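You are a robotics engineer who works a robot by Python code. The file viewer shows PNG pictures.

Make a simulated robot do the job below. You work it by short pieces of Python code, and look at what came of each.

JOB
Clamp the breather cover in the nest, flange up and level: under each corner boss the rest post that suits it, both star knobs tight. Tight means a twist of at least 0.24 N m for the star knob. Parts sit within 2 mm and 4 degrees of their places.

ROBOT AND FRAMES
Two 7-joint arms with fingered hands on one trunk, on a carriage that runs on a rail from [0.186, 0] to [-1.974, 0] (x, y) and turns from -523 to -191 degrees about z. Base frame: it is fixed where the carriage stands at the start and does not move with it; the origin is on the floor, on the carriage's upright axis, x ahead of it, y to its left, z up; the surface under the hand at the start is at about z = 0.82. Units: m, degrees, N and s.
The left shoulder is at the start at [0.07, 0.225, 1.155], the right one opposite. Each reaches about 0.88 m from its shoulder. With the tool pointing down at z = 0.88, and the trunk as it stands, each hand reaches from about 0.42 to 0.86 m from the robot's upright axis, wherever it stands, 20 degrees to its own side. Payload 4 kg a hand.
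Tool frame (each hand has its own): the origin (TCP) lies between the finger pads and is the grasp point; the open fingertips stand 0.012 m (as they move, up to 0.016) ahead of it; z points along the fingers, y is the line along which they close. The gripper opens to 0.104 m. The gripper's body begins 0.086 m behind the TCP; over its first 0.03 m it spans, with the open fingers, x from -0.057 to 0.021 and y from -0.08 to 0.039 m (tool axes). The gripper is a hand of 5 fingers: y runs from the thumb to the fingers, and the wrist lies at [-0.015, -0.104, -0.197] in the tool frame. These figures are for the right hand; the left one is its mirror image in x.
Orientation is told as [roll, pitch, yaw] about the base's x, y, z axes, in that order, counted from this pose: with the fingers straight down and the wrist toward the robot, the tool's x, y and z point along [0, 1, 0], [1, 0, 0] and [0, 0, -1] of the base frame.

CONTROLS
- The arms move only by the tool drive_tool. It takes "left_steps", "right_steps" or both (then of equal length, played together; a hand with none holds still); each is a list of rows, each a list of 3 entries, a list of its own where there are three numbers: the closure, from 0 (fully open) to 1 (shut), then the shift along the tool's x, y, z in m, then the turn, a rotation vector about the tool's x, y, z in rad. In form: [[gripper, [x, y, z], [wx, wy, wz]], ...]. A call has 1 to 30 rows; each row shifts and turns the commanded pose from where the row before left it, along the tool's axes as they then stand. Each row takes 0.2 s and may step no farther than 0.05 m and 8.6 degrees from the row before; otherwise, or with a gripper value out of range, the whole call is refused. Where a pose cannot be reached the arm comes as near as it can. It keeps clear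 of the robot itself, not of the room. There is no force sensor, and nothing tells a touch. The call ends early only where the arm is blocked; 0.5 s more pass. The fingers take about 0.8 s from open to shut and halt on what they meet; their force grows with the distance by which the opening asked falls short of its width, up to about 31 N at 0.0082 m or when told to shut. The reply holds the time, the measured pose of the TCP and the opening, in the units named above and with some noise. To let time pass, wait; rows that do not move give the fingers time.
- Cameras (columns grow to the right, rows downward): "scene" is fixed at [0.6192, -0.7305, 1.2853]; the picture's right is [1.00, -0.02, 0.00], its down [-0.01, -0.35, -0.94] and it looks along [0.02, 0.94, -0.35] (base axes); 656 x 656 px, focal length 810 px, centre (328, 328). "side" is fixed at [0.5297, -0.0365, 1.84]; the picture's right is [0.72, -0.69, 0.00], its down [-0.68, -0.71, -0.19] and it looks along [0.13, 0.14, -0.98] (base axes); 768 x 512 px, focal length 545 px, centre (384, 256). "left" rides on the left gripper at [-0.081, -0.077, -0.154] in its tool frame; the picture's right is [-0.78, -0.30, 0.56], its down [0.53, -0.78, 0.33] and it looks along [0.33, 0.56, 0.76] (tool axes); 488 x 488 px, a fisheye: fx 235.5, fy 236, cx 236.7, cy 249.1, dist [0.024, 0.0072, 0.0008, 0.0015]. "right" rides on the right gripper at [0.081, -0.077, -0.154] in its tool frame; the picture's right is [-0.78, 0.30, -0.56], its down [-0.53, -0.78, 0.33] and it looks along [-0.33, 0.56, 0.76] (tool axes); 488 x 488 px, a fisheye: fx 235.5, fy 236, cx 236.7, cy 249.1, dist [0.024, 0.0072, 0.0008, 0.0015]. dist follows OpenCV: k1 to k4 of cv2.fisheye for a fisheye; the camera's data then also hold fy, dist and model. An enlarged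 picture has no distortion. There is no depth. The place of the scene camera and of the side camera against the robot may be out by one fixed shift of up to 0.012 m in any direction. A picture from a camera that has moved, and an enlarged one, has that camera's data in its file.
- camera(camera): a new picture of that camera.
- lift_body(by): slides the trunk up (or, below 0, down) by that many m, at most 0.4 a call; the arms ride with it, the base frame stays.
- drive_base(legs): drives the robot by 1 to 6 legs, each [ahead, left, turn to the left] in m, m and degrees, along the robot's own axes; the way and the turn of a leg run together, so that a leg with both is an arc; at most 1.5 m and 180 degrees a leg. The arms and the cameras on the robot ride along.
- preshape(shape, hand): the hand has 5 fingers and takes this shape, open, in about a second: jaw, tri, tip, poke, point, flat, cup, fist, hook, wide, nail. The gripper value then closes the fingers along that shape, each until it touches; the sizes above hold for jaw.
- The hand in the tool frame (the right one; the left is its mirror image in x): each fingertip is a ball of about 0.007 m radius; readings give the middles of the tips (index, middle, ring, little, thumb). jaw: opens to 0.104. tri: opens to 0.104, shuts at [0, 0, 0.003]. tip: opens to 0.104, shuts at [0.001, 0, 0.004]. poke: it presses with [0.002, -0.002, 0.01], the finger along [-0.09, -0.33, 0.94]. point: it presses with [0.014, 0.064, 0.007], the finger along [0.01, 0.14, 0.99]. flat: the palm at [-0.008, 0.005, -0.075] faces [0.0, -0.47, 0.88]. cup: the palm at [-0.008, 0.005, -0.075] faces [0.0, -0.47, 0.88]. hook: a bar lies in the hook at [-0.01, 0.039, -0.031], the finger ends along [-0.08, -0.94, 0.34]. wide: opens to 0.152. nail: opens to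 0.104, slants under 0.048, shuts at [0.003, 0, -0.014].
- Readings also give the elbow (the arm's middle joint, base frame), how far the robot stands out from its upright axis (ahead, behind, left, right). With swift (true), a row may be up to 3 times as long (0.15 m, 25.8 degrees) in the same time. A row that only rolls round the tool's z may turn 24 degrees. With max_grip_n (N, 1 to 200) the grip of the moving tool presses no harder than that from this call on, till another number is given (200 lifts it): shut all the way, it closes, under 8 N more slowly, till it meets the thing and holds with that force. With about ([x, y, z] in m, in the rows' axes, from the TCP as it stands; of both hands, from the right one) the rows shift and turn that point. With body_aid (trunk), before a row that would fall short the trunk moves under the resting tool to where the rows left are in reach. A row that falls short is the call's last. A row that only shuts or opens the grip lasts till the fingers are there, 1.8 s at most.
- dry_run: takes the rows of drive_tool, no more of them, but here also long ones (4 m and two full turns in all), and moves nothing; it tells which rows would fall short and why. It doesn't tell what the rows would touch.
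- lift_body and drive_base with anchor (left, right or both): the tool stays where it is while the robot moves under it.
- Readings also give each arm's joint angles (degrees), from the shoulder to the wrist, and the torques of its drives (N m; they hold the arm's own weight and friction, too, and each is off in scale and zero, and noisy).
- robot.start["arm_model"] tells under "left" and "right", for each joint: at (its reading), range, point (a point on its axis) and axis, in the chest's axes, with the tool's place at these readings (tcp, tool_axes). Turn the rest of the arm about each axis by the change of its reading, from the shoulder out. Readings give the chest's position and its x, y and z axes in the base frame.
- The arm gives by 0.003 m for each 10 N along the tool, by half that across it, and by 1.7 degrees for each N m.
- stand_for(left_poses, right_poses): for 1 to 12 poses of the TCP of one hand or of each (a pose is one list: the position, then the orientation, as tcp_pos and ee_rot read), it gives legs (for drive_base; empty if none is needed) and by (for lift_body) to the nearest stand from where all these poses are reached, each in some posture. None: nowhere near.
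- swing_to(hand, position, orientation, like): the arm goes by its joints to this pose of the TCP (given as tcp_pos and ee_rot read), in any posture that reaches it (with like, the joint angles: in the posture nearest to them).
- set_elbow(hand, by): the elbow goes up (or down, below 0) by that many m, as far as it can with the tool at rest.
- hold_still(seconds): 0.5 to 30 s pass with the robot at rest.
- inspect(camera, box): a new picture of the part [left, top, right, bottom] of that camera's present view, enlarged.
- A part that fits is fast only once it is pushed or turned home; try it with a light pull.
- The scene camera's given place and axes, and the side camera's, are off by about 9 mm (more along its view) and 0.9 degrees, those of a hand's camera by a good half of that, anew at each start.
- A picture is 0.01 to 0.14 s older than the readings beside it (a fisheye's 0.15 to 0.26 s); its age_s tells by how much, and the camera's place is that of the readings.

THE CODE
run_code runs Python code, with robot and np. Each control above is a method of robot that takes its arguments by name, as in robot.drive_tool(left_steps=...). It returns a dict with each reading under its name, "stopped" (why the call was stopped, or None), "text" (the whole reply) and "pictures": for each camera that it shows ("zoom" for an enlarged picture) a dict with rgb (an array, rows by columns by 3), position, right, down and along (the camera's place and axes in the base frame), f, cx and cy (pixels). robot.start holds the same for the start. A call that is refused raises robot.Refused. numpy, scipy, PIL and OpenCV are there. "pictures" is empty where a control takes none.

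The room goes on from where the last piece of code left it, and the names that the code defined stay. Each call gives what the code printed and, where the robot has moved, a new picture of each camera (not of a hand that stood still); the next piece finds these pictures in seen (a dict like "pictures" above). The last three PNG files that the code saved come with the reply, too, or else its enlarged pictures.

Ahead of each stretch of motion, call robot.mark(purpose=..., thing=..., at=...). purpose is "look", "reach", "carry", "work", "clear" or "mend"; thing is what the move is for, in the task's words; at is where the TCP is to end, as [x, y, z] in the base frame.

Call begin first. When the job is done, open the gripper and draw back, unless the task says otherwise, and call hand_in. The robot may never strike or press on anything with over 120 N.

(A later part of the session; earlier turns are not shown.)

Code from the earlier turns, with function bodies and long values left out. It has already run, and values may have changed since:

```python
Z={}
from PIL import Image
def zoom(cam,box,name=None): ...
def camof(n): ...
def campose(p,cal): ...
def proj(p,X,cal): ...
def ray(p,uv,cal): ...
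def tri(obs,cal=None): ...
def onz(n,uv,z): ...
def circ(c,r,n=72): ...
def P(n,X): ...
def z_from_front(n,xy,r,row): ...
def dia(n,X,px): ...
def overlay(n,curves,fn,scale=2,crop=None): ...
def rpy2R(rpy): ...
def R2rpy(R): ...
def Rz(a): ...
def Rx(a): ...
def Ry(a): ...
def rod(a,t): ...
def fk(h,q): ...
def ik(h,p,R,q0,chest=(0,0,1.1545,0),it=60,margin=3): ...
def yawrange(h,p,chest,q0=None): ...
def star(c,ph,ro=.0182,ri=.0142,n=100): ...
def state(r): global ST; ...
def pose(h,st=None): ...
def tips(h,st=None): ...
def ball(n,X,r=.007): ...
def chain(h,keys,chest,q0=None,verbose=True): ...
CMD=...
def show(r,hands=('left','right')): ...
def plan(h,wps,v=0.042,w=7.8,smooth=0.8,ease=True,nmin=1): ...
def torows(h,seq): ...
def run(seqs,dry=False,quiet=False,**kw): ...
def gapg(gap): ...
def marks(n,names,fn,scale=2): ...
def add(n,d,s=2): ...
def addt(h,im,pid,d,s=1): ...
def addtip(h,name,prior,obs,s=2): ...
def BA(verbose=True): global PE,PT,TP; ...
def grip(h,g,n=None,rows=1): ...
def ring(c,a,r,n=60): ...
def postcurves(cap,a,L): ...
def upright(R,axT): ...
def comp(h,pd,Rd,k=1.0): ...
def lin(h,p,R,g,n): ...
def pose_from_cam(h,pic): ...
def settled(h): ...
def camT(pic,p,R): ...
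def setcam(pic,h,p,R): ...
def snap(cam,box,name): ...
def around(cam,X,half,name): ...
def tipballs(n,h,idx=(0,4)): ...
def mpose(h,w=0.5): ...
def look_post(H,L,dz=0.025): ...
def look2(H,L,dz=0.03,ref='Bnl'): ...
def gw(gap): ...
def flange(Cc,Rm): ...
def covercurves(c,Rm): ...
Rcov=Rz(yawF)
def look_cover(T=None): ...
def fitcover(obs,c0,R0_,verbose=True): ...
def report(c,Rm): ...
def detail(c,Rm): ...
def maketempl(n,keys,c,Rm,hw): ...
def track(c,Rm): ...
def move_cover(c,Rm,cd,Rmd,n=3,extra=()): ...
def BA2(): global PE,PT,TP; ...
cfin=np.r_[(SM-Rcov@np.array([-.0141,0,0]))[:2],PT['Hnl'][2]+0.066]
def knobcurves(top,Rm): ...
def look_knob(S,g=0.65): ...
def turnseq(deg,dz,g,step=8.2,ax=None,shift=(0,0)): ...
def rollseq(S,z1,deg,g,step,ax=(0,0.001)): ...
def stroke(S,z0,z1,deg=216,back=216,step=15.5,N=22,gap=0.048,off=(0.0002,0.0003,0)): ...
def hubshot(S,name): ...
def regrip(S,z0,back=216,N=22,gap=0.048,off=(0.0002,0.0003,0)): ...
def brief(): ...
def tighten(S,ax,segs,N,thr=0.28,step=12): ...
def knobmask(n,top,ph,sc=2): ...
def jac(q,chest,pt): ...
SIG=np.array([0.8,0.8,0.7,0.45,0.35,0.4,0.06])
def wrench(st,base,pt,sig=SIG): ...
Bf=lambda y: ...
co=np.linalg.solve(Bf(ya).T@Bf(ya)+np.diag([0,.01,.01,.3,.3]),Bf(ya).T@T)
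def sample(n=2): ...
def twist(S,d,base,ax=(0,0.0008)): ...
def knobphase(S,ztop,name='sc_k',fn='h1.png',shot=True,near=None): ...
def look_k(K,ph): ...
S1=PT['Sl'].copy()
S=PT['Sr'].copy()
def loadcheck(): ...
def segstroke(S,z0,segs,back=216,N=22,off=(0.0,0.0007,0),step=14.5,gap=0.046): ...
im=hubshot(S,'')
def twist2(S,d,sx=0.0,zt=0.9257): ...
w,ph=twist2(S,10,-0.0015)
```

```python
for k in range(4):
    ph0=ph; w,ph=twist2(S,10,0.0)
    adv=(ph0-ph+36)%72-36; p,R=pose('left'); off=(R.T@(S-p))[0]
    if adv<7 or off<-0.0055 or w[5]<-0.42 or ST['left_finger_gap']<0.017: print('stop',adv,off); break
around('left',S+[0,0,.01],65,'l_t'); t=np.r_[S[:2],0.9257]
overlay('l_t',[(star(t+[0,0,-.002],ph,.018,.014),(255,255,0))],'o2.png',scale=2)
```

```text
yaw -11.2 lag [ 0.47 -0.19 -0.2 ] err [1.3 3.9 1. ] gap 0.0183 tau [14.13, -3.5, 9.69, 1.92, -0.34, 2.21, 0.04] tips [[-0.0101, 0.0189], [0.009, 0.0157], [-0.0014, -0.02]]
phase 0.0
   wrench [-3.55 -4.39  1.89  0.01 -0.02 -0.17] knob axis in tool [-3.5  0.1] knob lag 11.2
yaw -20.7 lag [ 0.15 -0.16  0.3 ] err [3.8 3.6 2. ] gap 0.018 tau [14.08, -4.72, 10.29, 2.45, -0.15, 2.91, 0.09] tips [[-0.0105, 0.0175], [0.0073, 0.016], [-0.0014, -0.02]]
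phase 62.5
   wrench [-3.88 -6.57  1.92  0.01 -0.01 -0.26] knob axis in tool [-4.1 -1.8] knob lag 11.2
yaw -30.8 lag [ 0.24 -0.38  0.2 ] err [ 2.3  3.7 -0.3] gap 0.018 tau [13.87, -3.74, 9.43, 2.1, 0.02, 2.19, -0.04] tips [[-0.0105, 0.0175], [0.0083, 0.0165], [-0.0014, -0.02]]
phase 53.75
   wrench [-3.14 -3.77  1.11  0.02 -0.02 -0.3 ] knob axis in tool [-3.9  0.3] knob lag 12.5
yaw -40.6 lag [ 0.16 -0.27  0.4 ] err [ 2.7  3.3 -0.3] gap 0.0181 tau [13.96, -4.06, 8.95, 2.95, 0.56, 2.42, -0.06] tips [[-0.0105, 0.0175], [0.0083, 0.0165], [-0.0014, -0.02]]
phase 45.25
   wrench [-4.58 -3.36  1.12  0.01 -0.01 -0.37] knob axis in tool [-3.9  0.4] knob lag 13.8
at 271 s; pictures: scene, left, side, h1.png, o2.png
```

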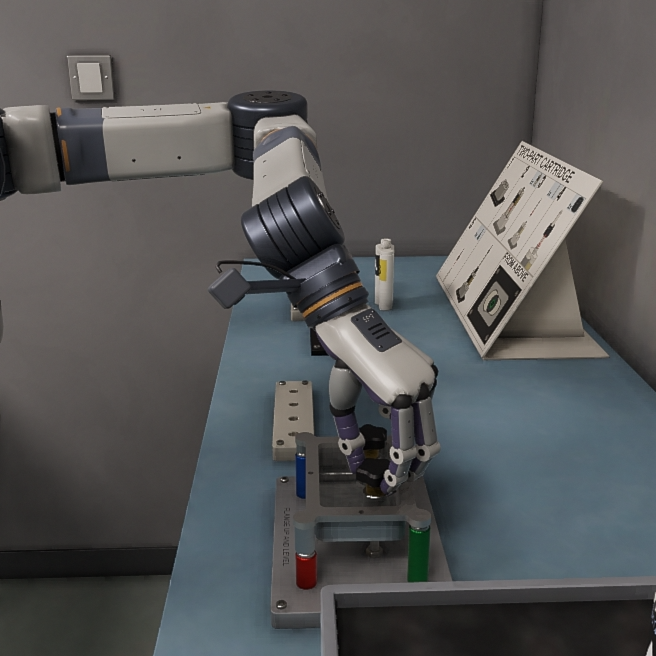

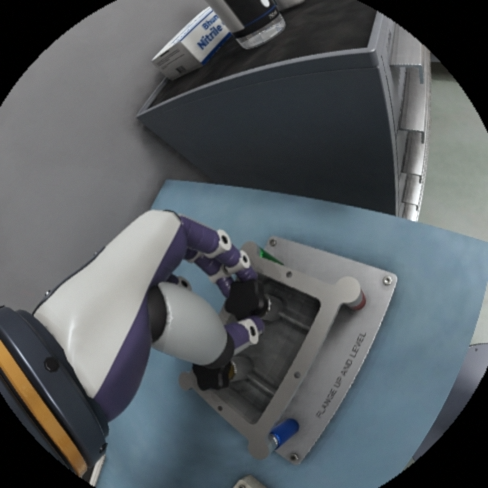

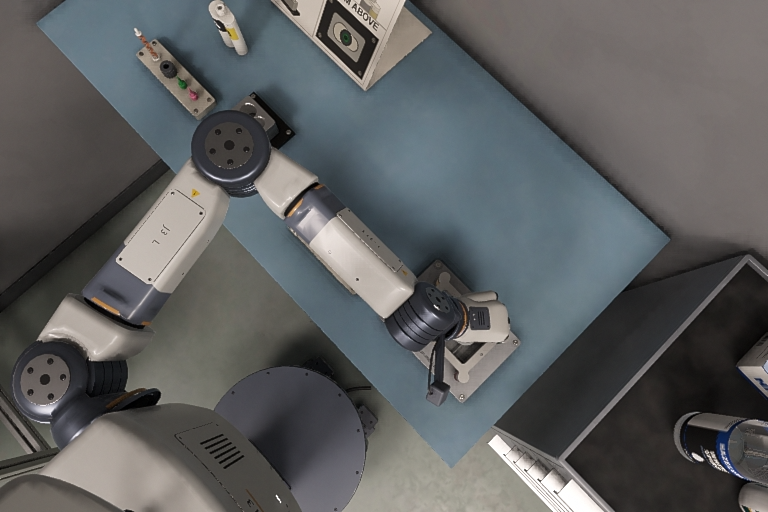

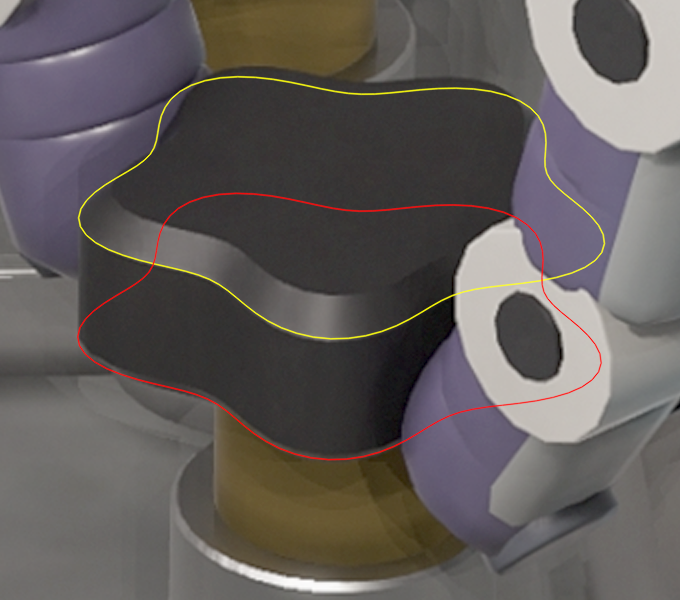

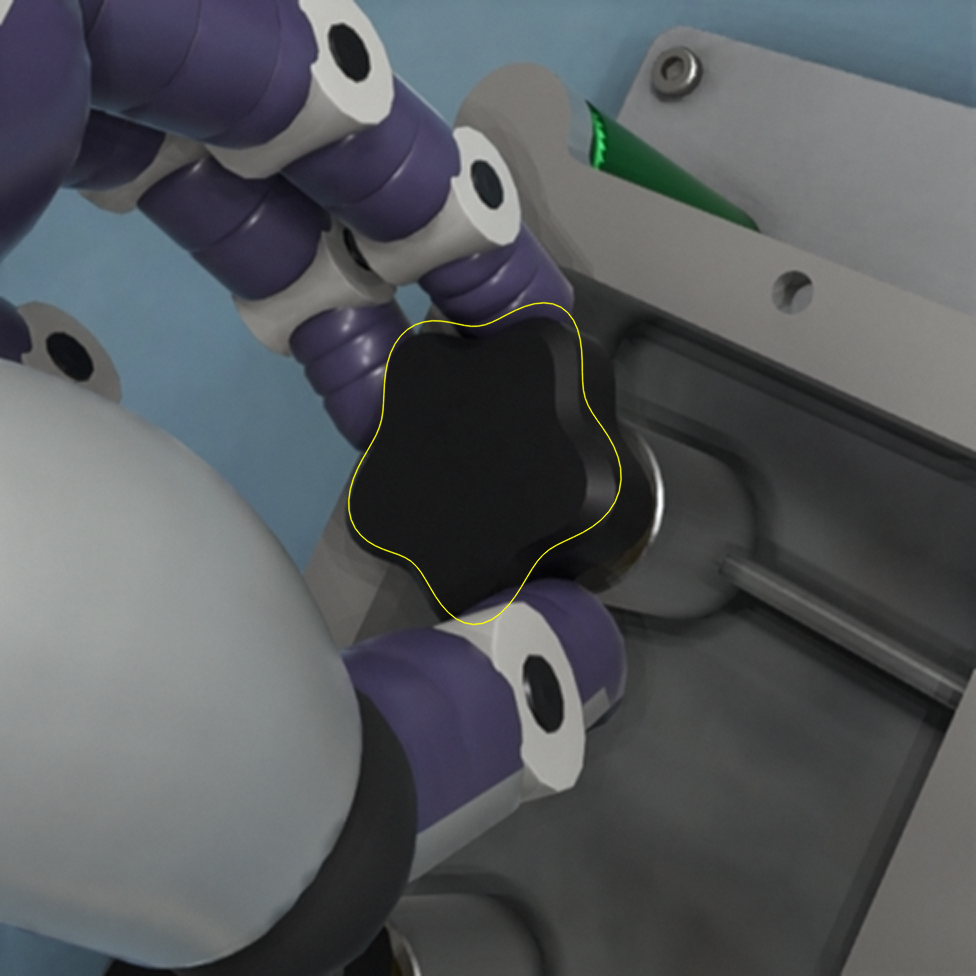

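```python
for k in range(3):
    ph0=ph; w,ph=twist2(S,6,-0.0005)
    adv=(ph0-ph+36)%72-36; p,R=pose('left'); off=(R.T@(S-p))[0]
    if adv<3 or off<-0.006 or w[5]<-0.47 or ST['left_finger_gap']<0.0165: print('stop',adv,off); break
```

```text
yaw -46.5 lag [ 0.06 -0.36  0.5 ] err [2.9 2.2 1.2] gap 0.0179 tau [14.11, -4.16, 9.69, 2.82, 0.49, 2.53, -0.01] tips [[-0.0105, 0.0175], [0.0086, 0.0141], [-0.0017, -0.0198]]
phase 42.5
   wrench [-3.74 -4.35  1.62 -0.   -0.01 -0.37] knob axis in tool [-2.8 -0.2] knob lag 17.0
stop 2.75 -0.0027868222165341235
at 272 s; pictures: scene, left, side, h1.png
```

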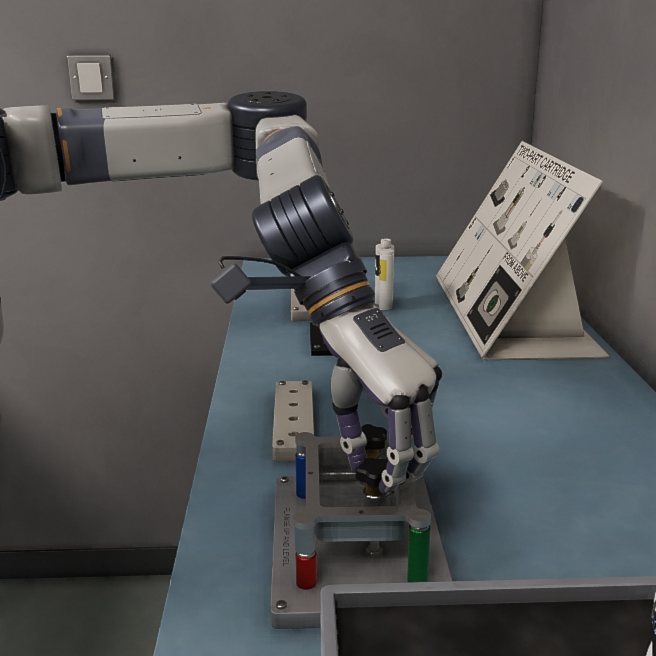

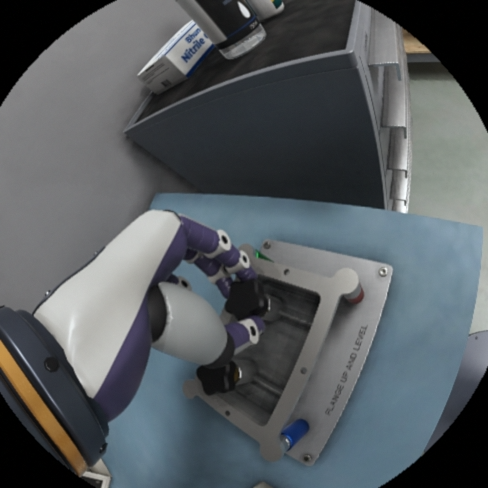

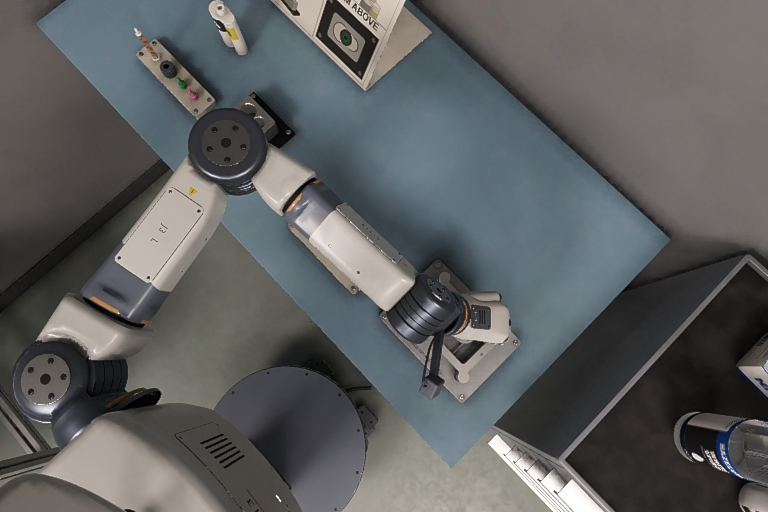

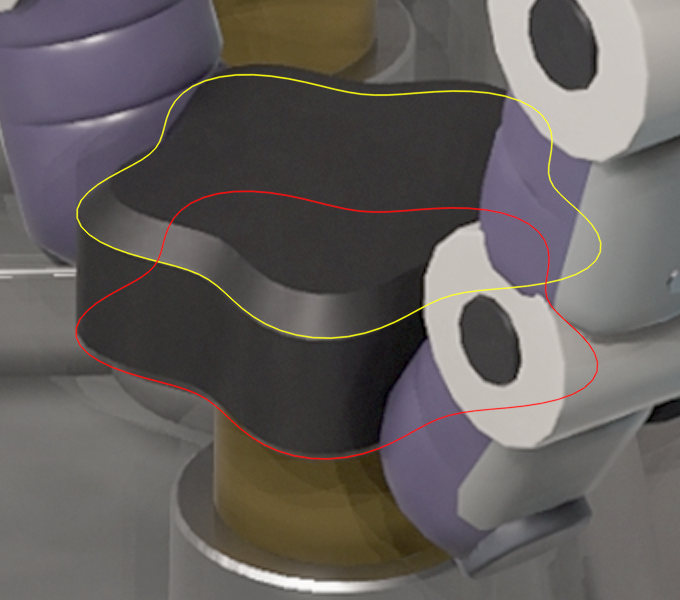

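```python
T1,P1,Y1=sample(2); st1=dict(ST); st1['left_joint torques']=T1.mean(0); phL=knobphase(S,0.9257)
p,R,g=CMD['left']
robot.mark(purpose='clear',thing='second star knob',at=[float(p[0]),float(p[1]),0.99])
run({'left':[(p,R,gapg(0.046))]},quiet=True); brief()
T0,P0,Y0=sample(2); print(T1.round(2),T0.round(2),sep='\n'); print('dP',((P1-P0)*1000).round(1),'dyaw',Y1-Y0)
w,sd=wrench(st1,T0.mean(0),np.r_[S[:2],0.92],sig=SIG*0.7); print(w.round(2),sd.round(2))
ph2f=knobphase(S,0.9257)
```

```text
phase 41.75
yaw -47.1 lag [-0.14  0.01 -0.1 ] err [ 0.3 -0.5  3.4] gap 0.0474 tau [14.87, 0.34, 8.11, 0.29, -0.37, 0.61, -0.03] tips [[-0.008, 0.0299], [0.009, 0.0297], [0.0007, -0.0328]]
[[14.11 -4.16  9.69  2.82  0.49  2.53 -0.01]
 [14.14 -4.05  9.83  2.77  0.44  2.47  0.02]
 [14.35 -4.35  9.56  2.81  0.42  2.4   0.  ]]
[[14.87  0.34  8.11  0.29 -0.37  0.61 -0.03]
 [14.93  0.04  8.08  0.44 -0.38  0.65 -0.05]
 [14.99 -0.21  8.05  0.41 -0.34  0.64 -0.05]]
dP [ 2.6  2.7 -2.3] dyaw 0.5333333333333314
[-3.42 -6.85  0.3  -0.02  0.04 -0.35] [0.87 1.23 1.11 0.14 0.14 0.11]
phase 41.0
at 276 s; pictures: scene, left, side, h1.png
```

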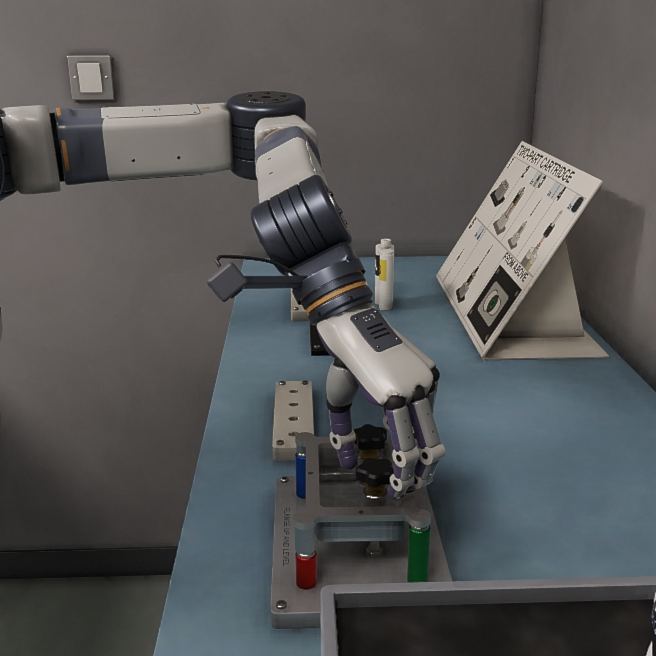

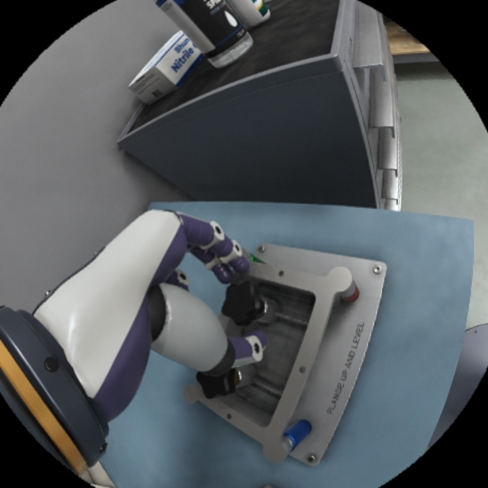

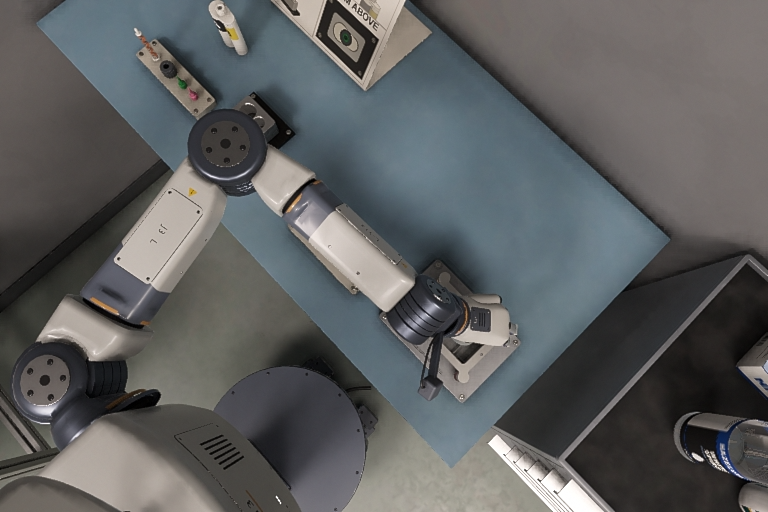

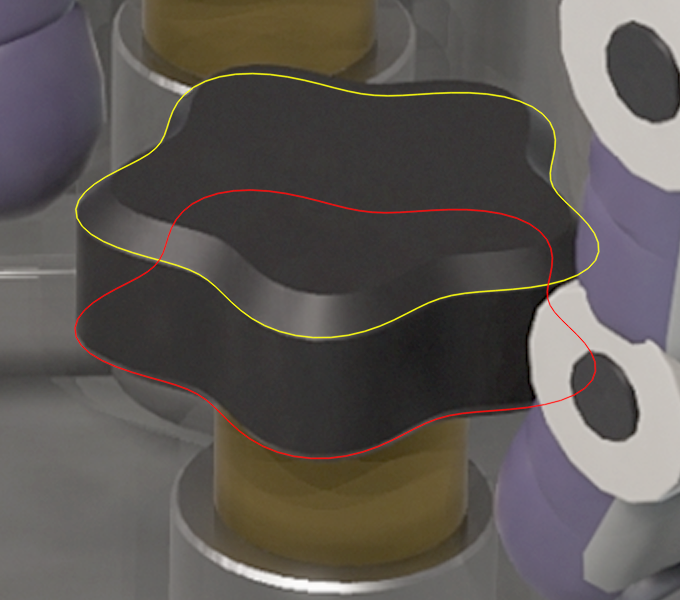

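```python
p,R,g=CMD['left']; e=P0-p; print(e*1000,p)
CMD['left'][0]=p+np.r_[e[:2],e[2]-0.0005]
robot.mark(purpose='work',thing='second star knob',at=[0.6802,-0.0974,0.922])
b=rollseq(S,0.9212,18,gapg(0.042),9,ax=(0.0003,0.0005)); b+=[(b[-1][0],b[-1][1],1.0)]
run({'left':b},quiet=True,max_grip_n=31); brief()
T0b,P0b,Y0b=sample(1); base=T0b.mean(0); ph=knobphase(S,0.9257); p,R=pose('left'); print('axis in tool',(R.T@(S-P0b)*1000).round(1),P0b)
def twist3(S,d,sx,base,zt=0.9257):
    p,R,g=CMD['left']; ax=(0.0003,0.0005); c=p+R@np.r_[ax,0]+R@np.array([sx,0,0])
    run({'left':rollseq(c,p[2],-d,1.0,5.1,ax=ax)},quiet=True); brief()
    y=np.array([ST['left_ee_rot'][2]]); bb=base+((Bf(y)-Bf(np.array([Y0b])))@co)[0]
    w,sd=wrench(ST,bb,np.r_[S[:2],0.92])
    p,R=pose('left'); ph=knobphase(S,zt); print('   wrench',w.round(2),'knob axis in tool',(R.T@(S-p)*1000)[:2].round(1),'knob lag',((ph-y[0]+36)%72-36).round(1))
    return w,ph
w,ph=twist3(S,15,-0.0015,base)
```

```text
[ 0.2944 -0.5193  3.4986] [ 0.6794 -0.0978  0.9199]
yaw -29.2 lag [-0.36 -0.03 -0.2 ] err [-0.7 -0.4 -1.7] gap 0.021 tau [15.15, 0.69, 8.3, 0.17, -0.78, 0.3, -0.05] tips [[-0.011, 0.0162], [0.0104, 0.0188], [-0.0005, -0.0189]]
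phase 42.5
axis in tool [1.1 0.9 6.7] [ 0.6789 -0.0978  0.9195]
yaw -44.0 lag [ 0.07  0.07 -0.  ] err [ 0.7  2.4 -0.3] gap 0.0206 tau [14.9, -1.85, 9.77, 1.27, -0.19, 1.79, -0.09] tips [[-0.0069, 0.0191], [0.0113, 0.017], [-0.0038, -0.0193]]
phase 42.25
   wrench [-0.84 -5.16  0.04 -0.04  0.04 -0.34] knob axis in tool [-0.5  1.3] knob lag 14.2
at 279 s; pictures: scene, left, side, h1.png
```

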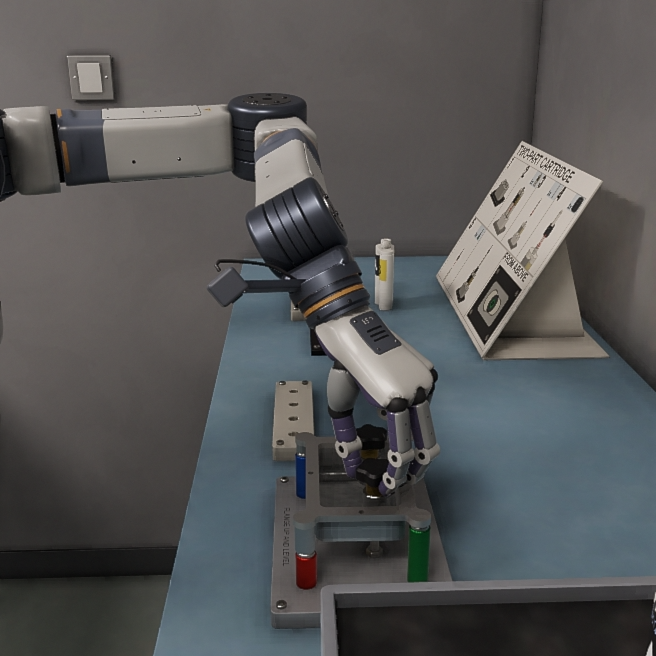

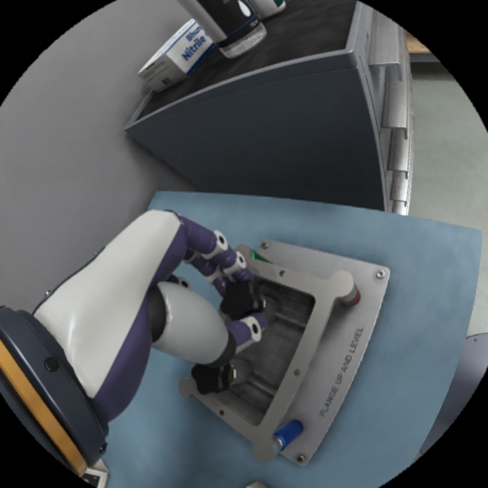

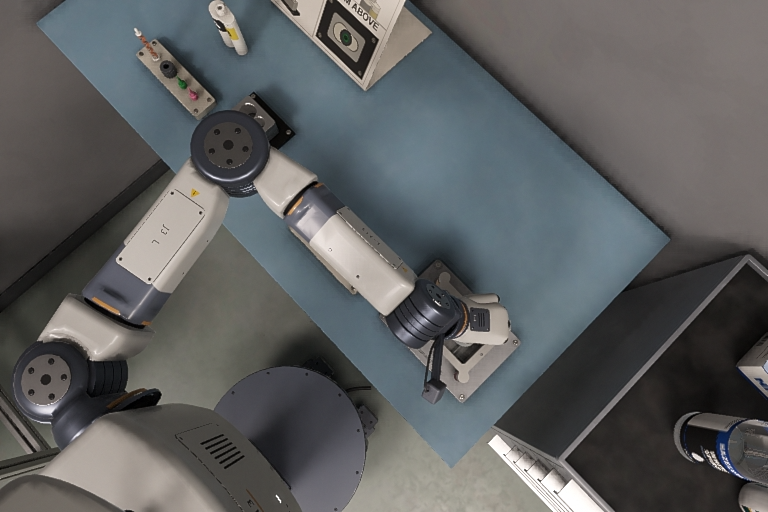

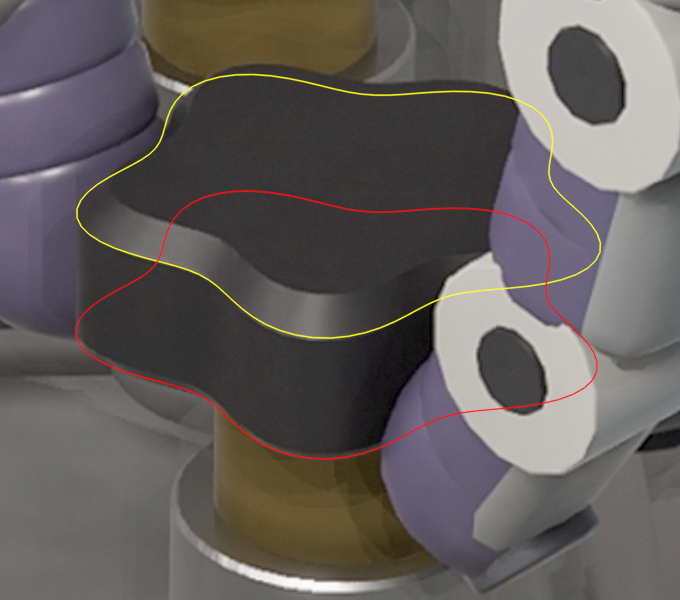

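```python
for k in range(3):
    w,ph=twist3(S,6,-0.0013,base)
    p,R=pose('left'); off=(R.T@(S-p))[0]; lagk=(ph-ST['left_ee_rot'][2]+36)%72-36
    if off<-0.005 or w[5]<-0.5 or ST['left_finger_gap']<0.017 or lagk>22: print('stop',lagk,off); break
```

```text
yaw -49.5 lag [-0.22 -0.05  0.5 ] err [ 1.5  3.3 -0.4] gap 0.0202 tau [15.44, -3.12, 9.56, 1.5, 0.06, 2.04, -0.15] tips [[-0.0091, 0.0183], [0.0113, 0.017], [-0.0042, -0.0189]]
phase 36.75
   wrench [-0.66 -6.85 -0.34 -0.02  0.04 -0.46] knob axis in tool [-0.3  1.4] knob lag 14.2
yaw -55.5 lag [ 0.11 -0.17  0.5 ] err [ 2.9  4.6 -1. ] gap 0.0194 tau [14.5, -2.55, 9.49, 2.29, 0.25, 2.0, -0.21] tips [[-0.0092, 0.0159], [0.0102, 0.0174], [-0.0024, -0.0184]]
phase 28.75
   wrench [-1.89 -5.86 -0.56 -0.06  0.03 -0.53] knob axis in tool [-0.8  1.6] knob lag 12.2
stop 12.25 -0.0007869404336586856
at 281 s; pictures: scene, left, side, h1.png
```

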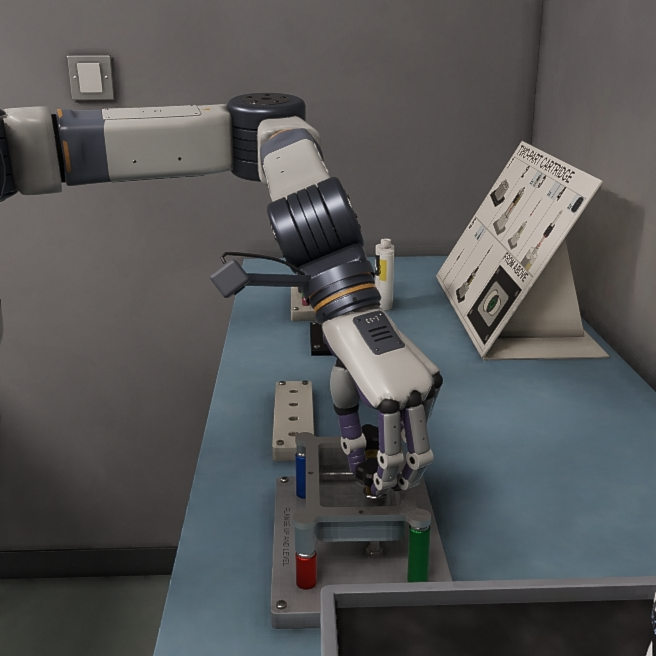

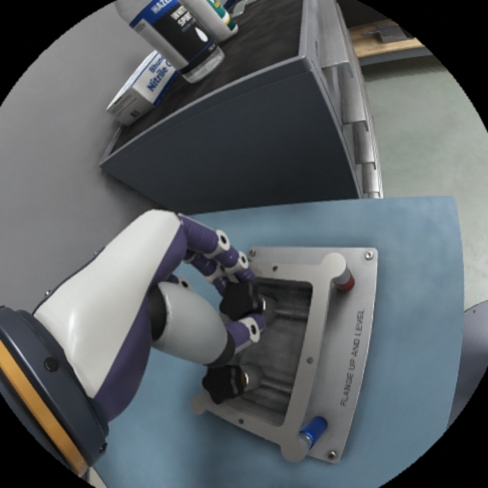

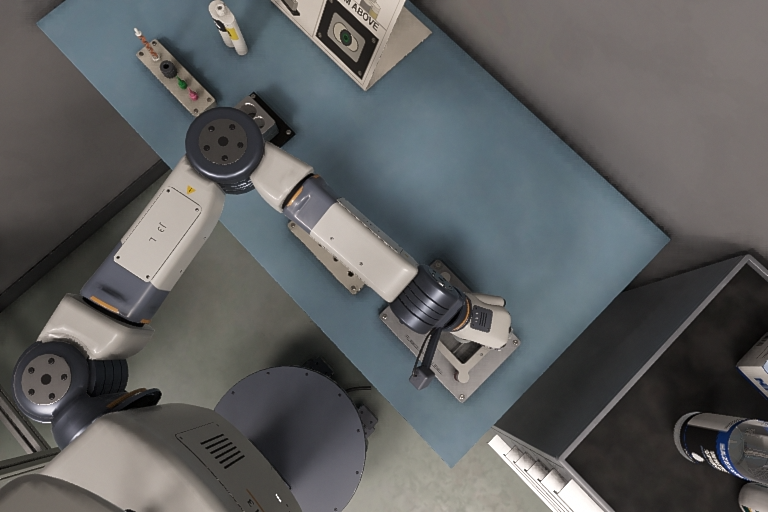

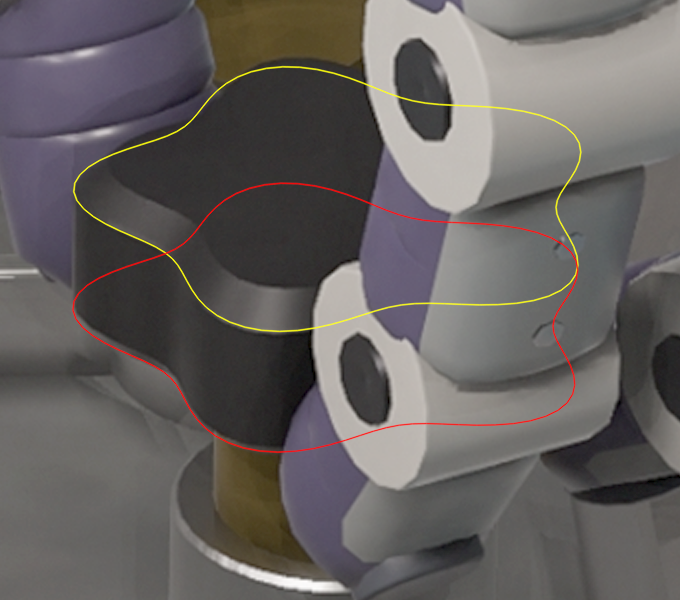

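```python
p,R,g=CMD['left']; go=gapg(0.046)
END=np.array([0.56,0.20,1.04]); Re=rpy2R([0,0,-25])
robot.mark(purpose='clear',thing='second star knob',at=[float(x) for x in END])
p1=p+R@np.array([0.003,0,0])
keep=list(CMD['left']); pre=[(p1,R,gapg(0.030)),(p1,R,go)]; CMD['left']=list(pre[-1])
seq=plan('left',[(p1+[0,0,0.05],R,go),(p1+[-0.01,0.025,0.095],R,gapg(0.06)),(END,Re,0.0)],v=0.04,w=7.8,smooth=0.7); CMD['left']=keep
for s in seq: print(s[0].round(3),round(R2rpy(s[1])[2]),round(s[2],2))
run({'left':pre+seq},max_grip_n=31)
knobphase(S1,0.9256,fn='h0.png'); knobphase(S,0.9256,fn='h1.png')
around('scene',cfin+[0,0,-0.03],125,'sc_f'); Image.fromarray(Z['sc_f']['rgb']).resize((1100,1100),Image.BICUBIC).point(lambda v:int(255*(v/255)**0.7)).save('f1.png')
```

```text
[ 0.68  -0.099  0.925] -56 0.56
[ 0.679 -0.098  0.946] -56 0.55
[ 0.676 -0.09   0.981] -56 0.51
[ 0.668 -0.07   1.008] -55 0.44
[ 0.655 -0.038  1.019] -52 0.37
[ 0.641 -0.002  1.022] -48 0.31
[0.626 0.034 1.026] -44 0.26
[0.612 0.07  1.029] -40 0.2
[0.597 0.107 1.032] -36 0.14
[0.583 0.143 1.035] -31 0.09
[0.569 0.177 1.038] -28 0.04
[0.561 0.196 1.04 ] -25 0.01
[0.56 0.2  1.04] -25 0.0
t 285.2 stopped None
left [0.5609 0.2022 1.0399] [0.0, -0.1, -25.3] gap 0.0989 | err mm [ 0.9  2.2 -0.1] deg [-0.04 -0.09 -0.3 ]
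  q [109.5, 75.8, -88.7, 143.9, 82.9, -71.4, 46.7] tau [6.74, -3.91, 5.61, -1.32, -0.34, 0.55, -0.09] elbow [0.3442, 0.549, 1.1865]
  tips [[-0.009, 0.0596, 0.0024], [0.0083, 0.0586, 0.0037], [0.0247, -0.0072, -0.056], [0.0367, -0.0085, -0.0623], [0.0002, -0.0592, 0.0018]]
phase 23.5
phase 27.0
at 285 s; pictures: scene, left, side, h0.png, h1.png, f1.png
```

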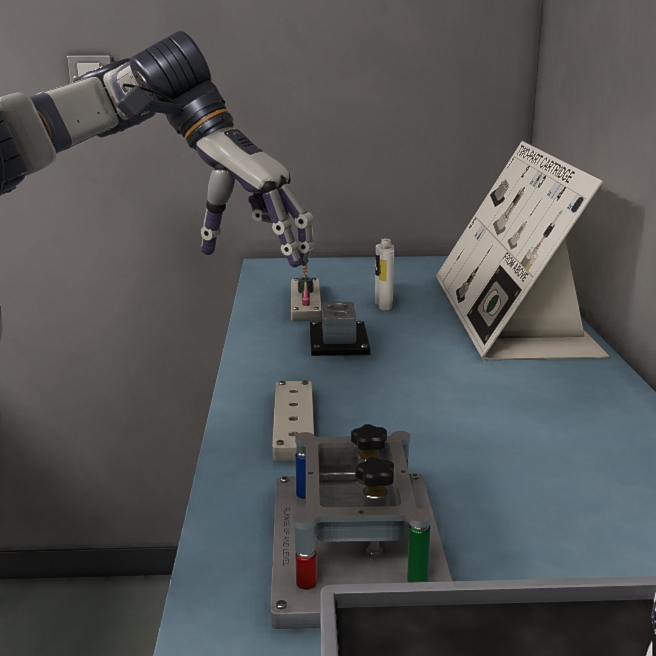

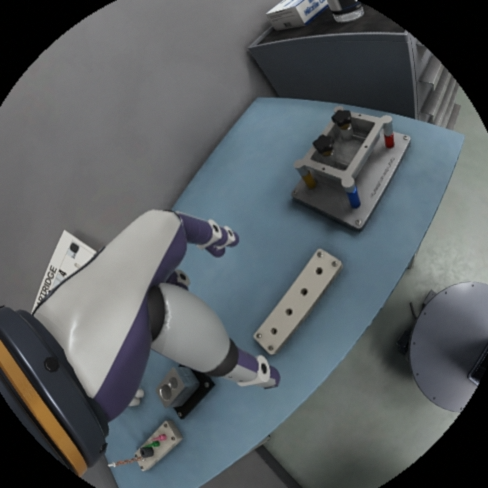

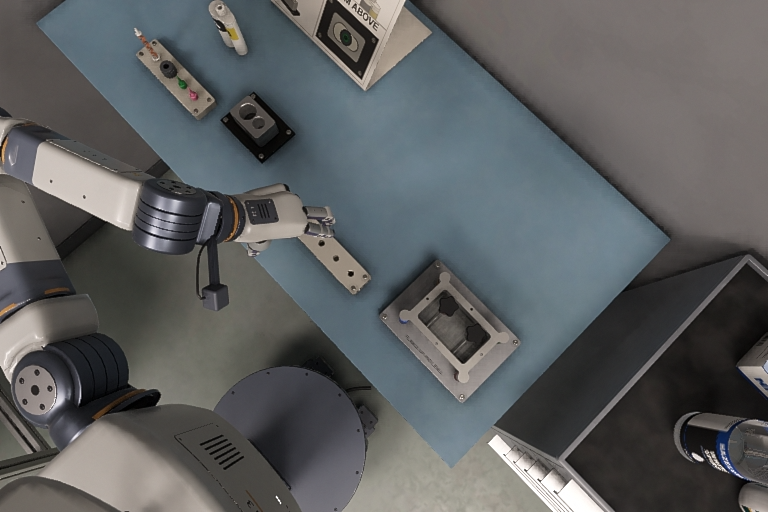

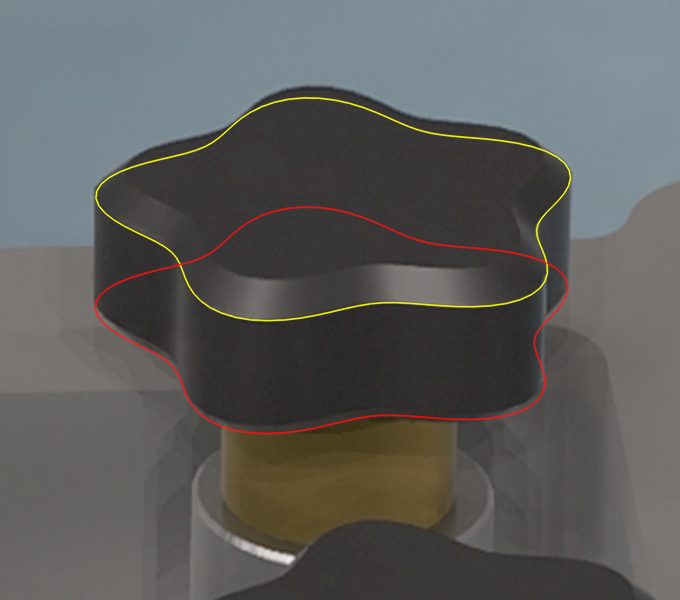

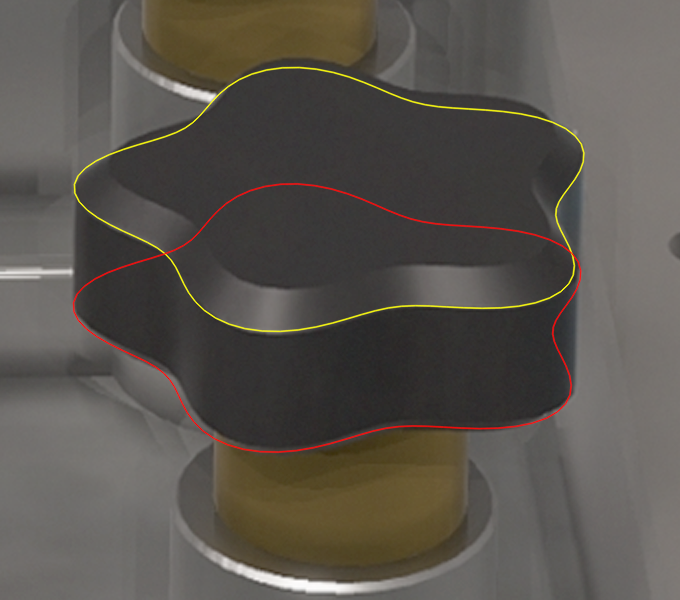

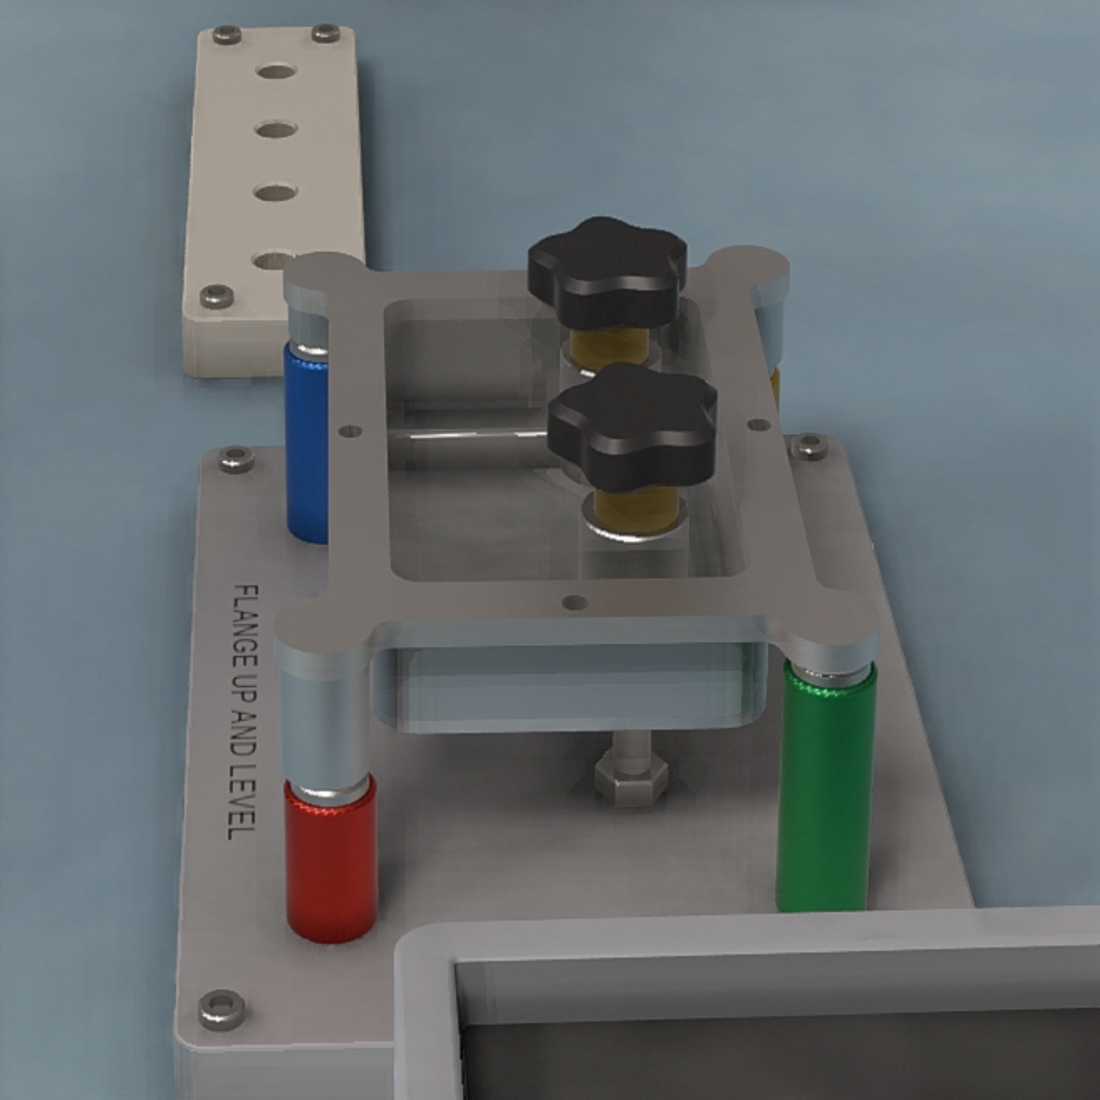

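```python
cur=covercurves(cfin,Rcov)
overlay('sc_f',cur,'f1.png',scale=2,crop=[100,100,580,600])
around('left',cfin+[0,0,-0.025],62,'l_f'); Image.fromarray(Z['l_f']['rgb']).resize((1000,1000),Image.BICUBIC).point(lambda v:int(255*(v/255)**0.7)).save('f2.png')
a=robot.start['pictures']['side']['rgb']; b=robot.camera(camera='side')['pictures']['side']['rgb']
Image.fromarray(np.vstack([a,b])).save('f3.png')
print(ST['left_finger_gap'],ST['right_finger_gap'],ST['right_tcp_pos'])
```

```text
0.0989 0.1037 [0.4609, -0.5213, 1.0601]
at 285 s; pictures: f1.png, f2.png, f3.png
```

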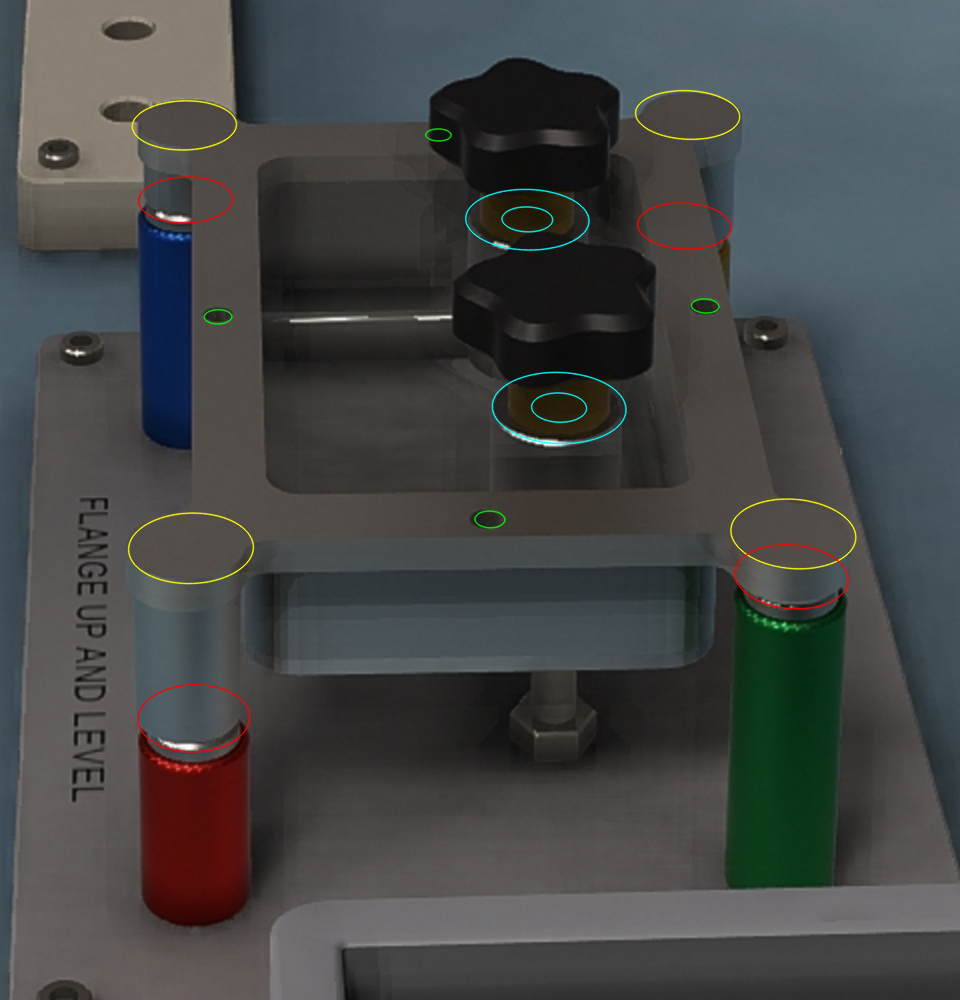

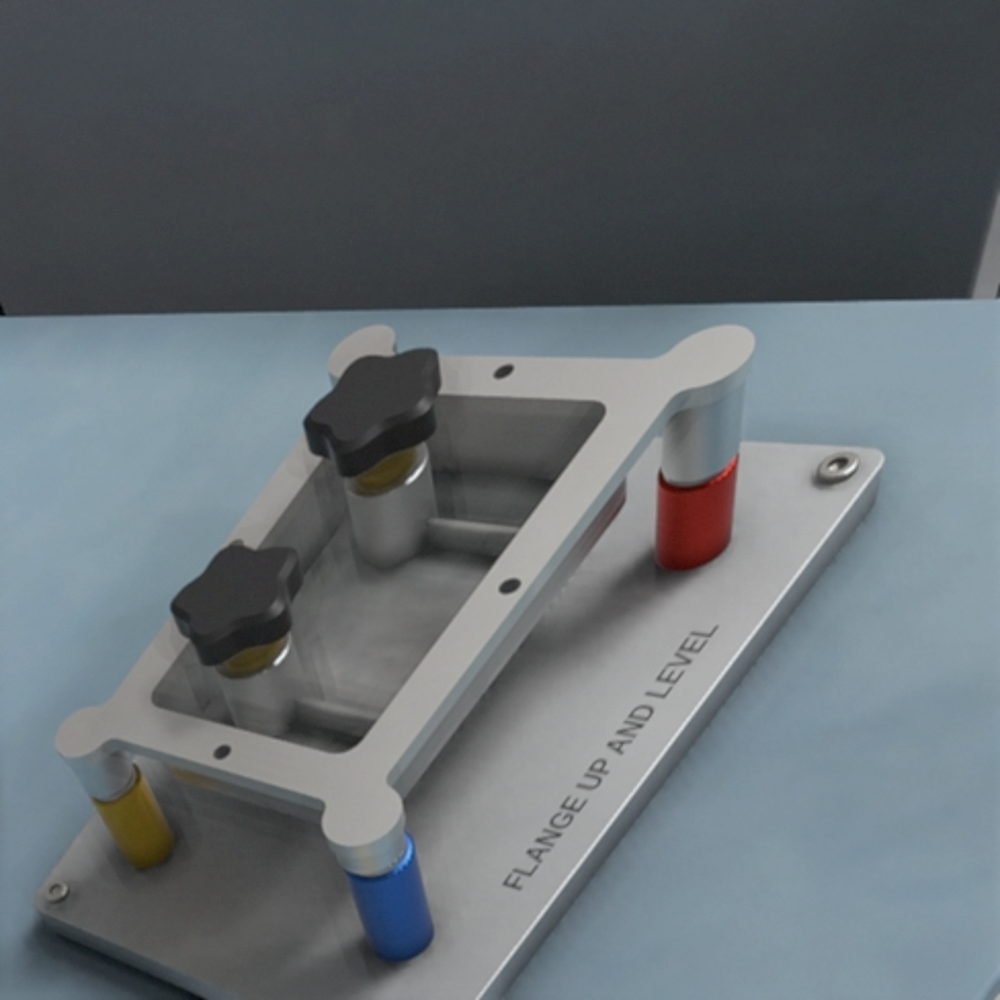

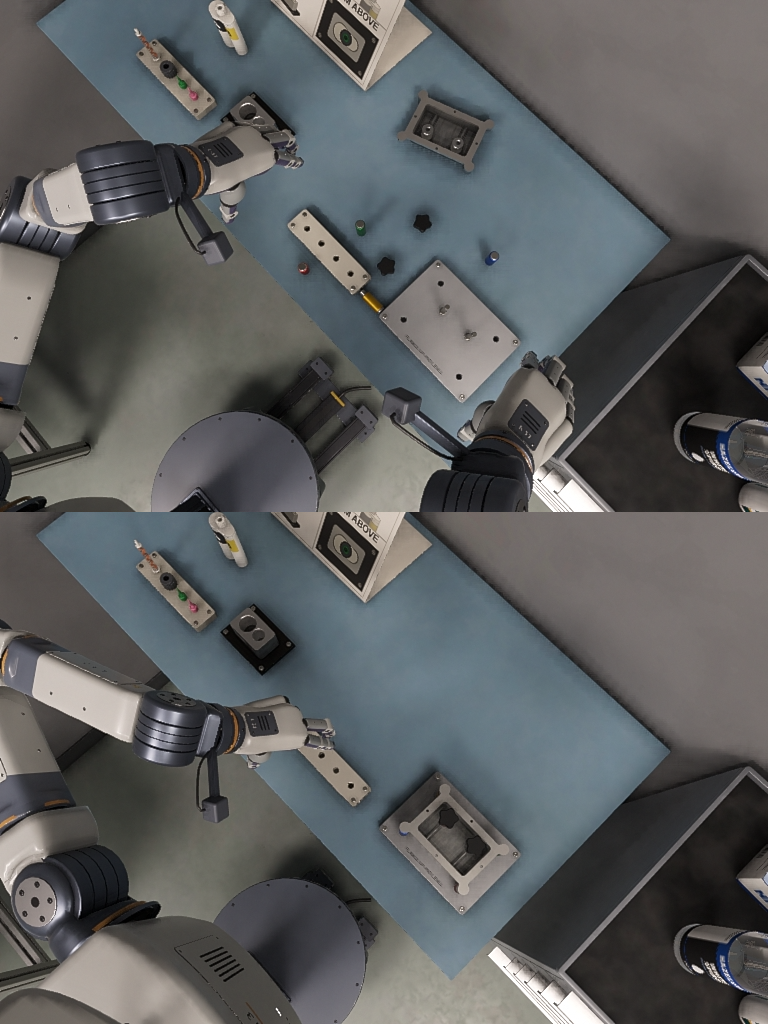

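Request:
hand_in()

```text
Handed in.
```

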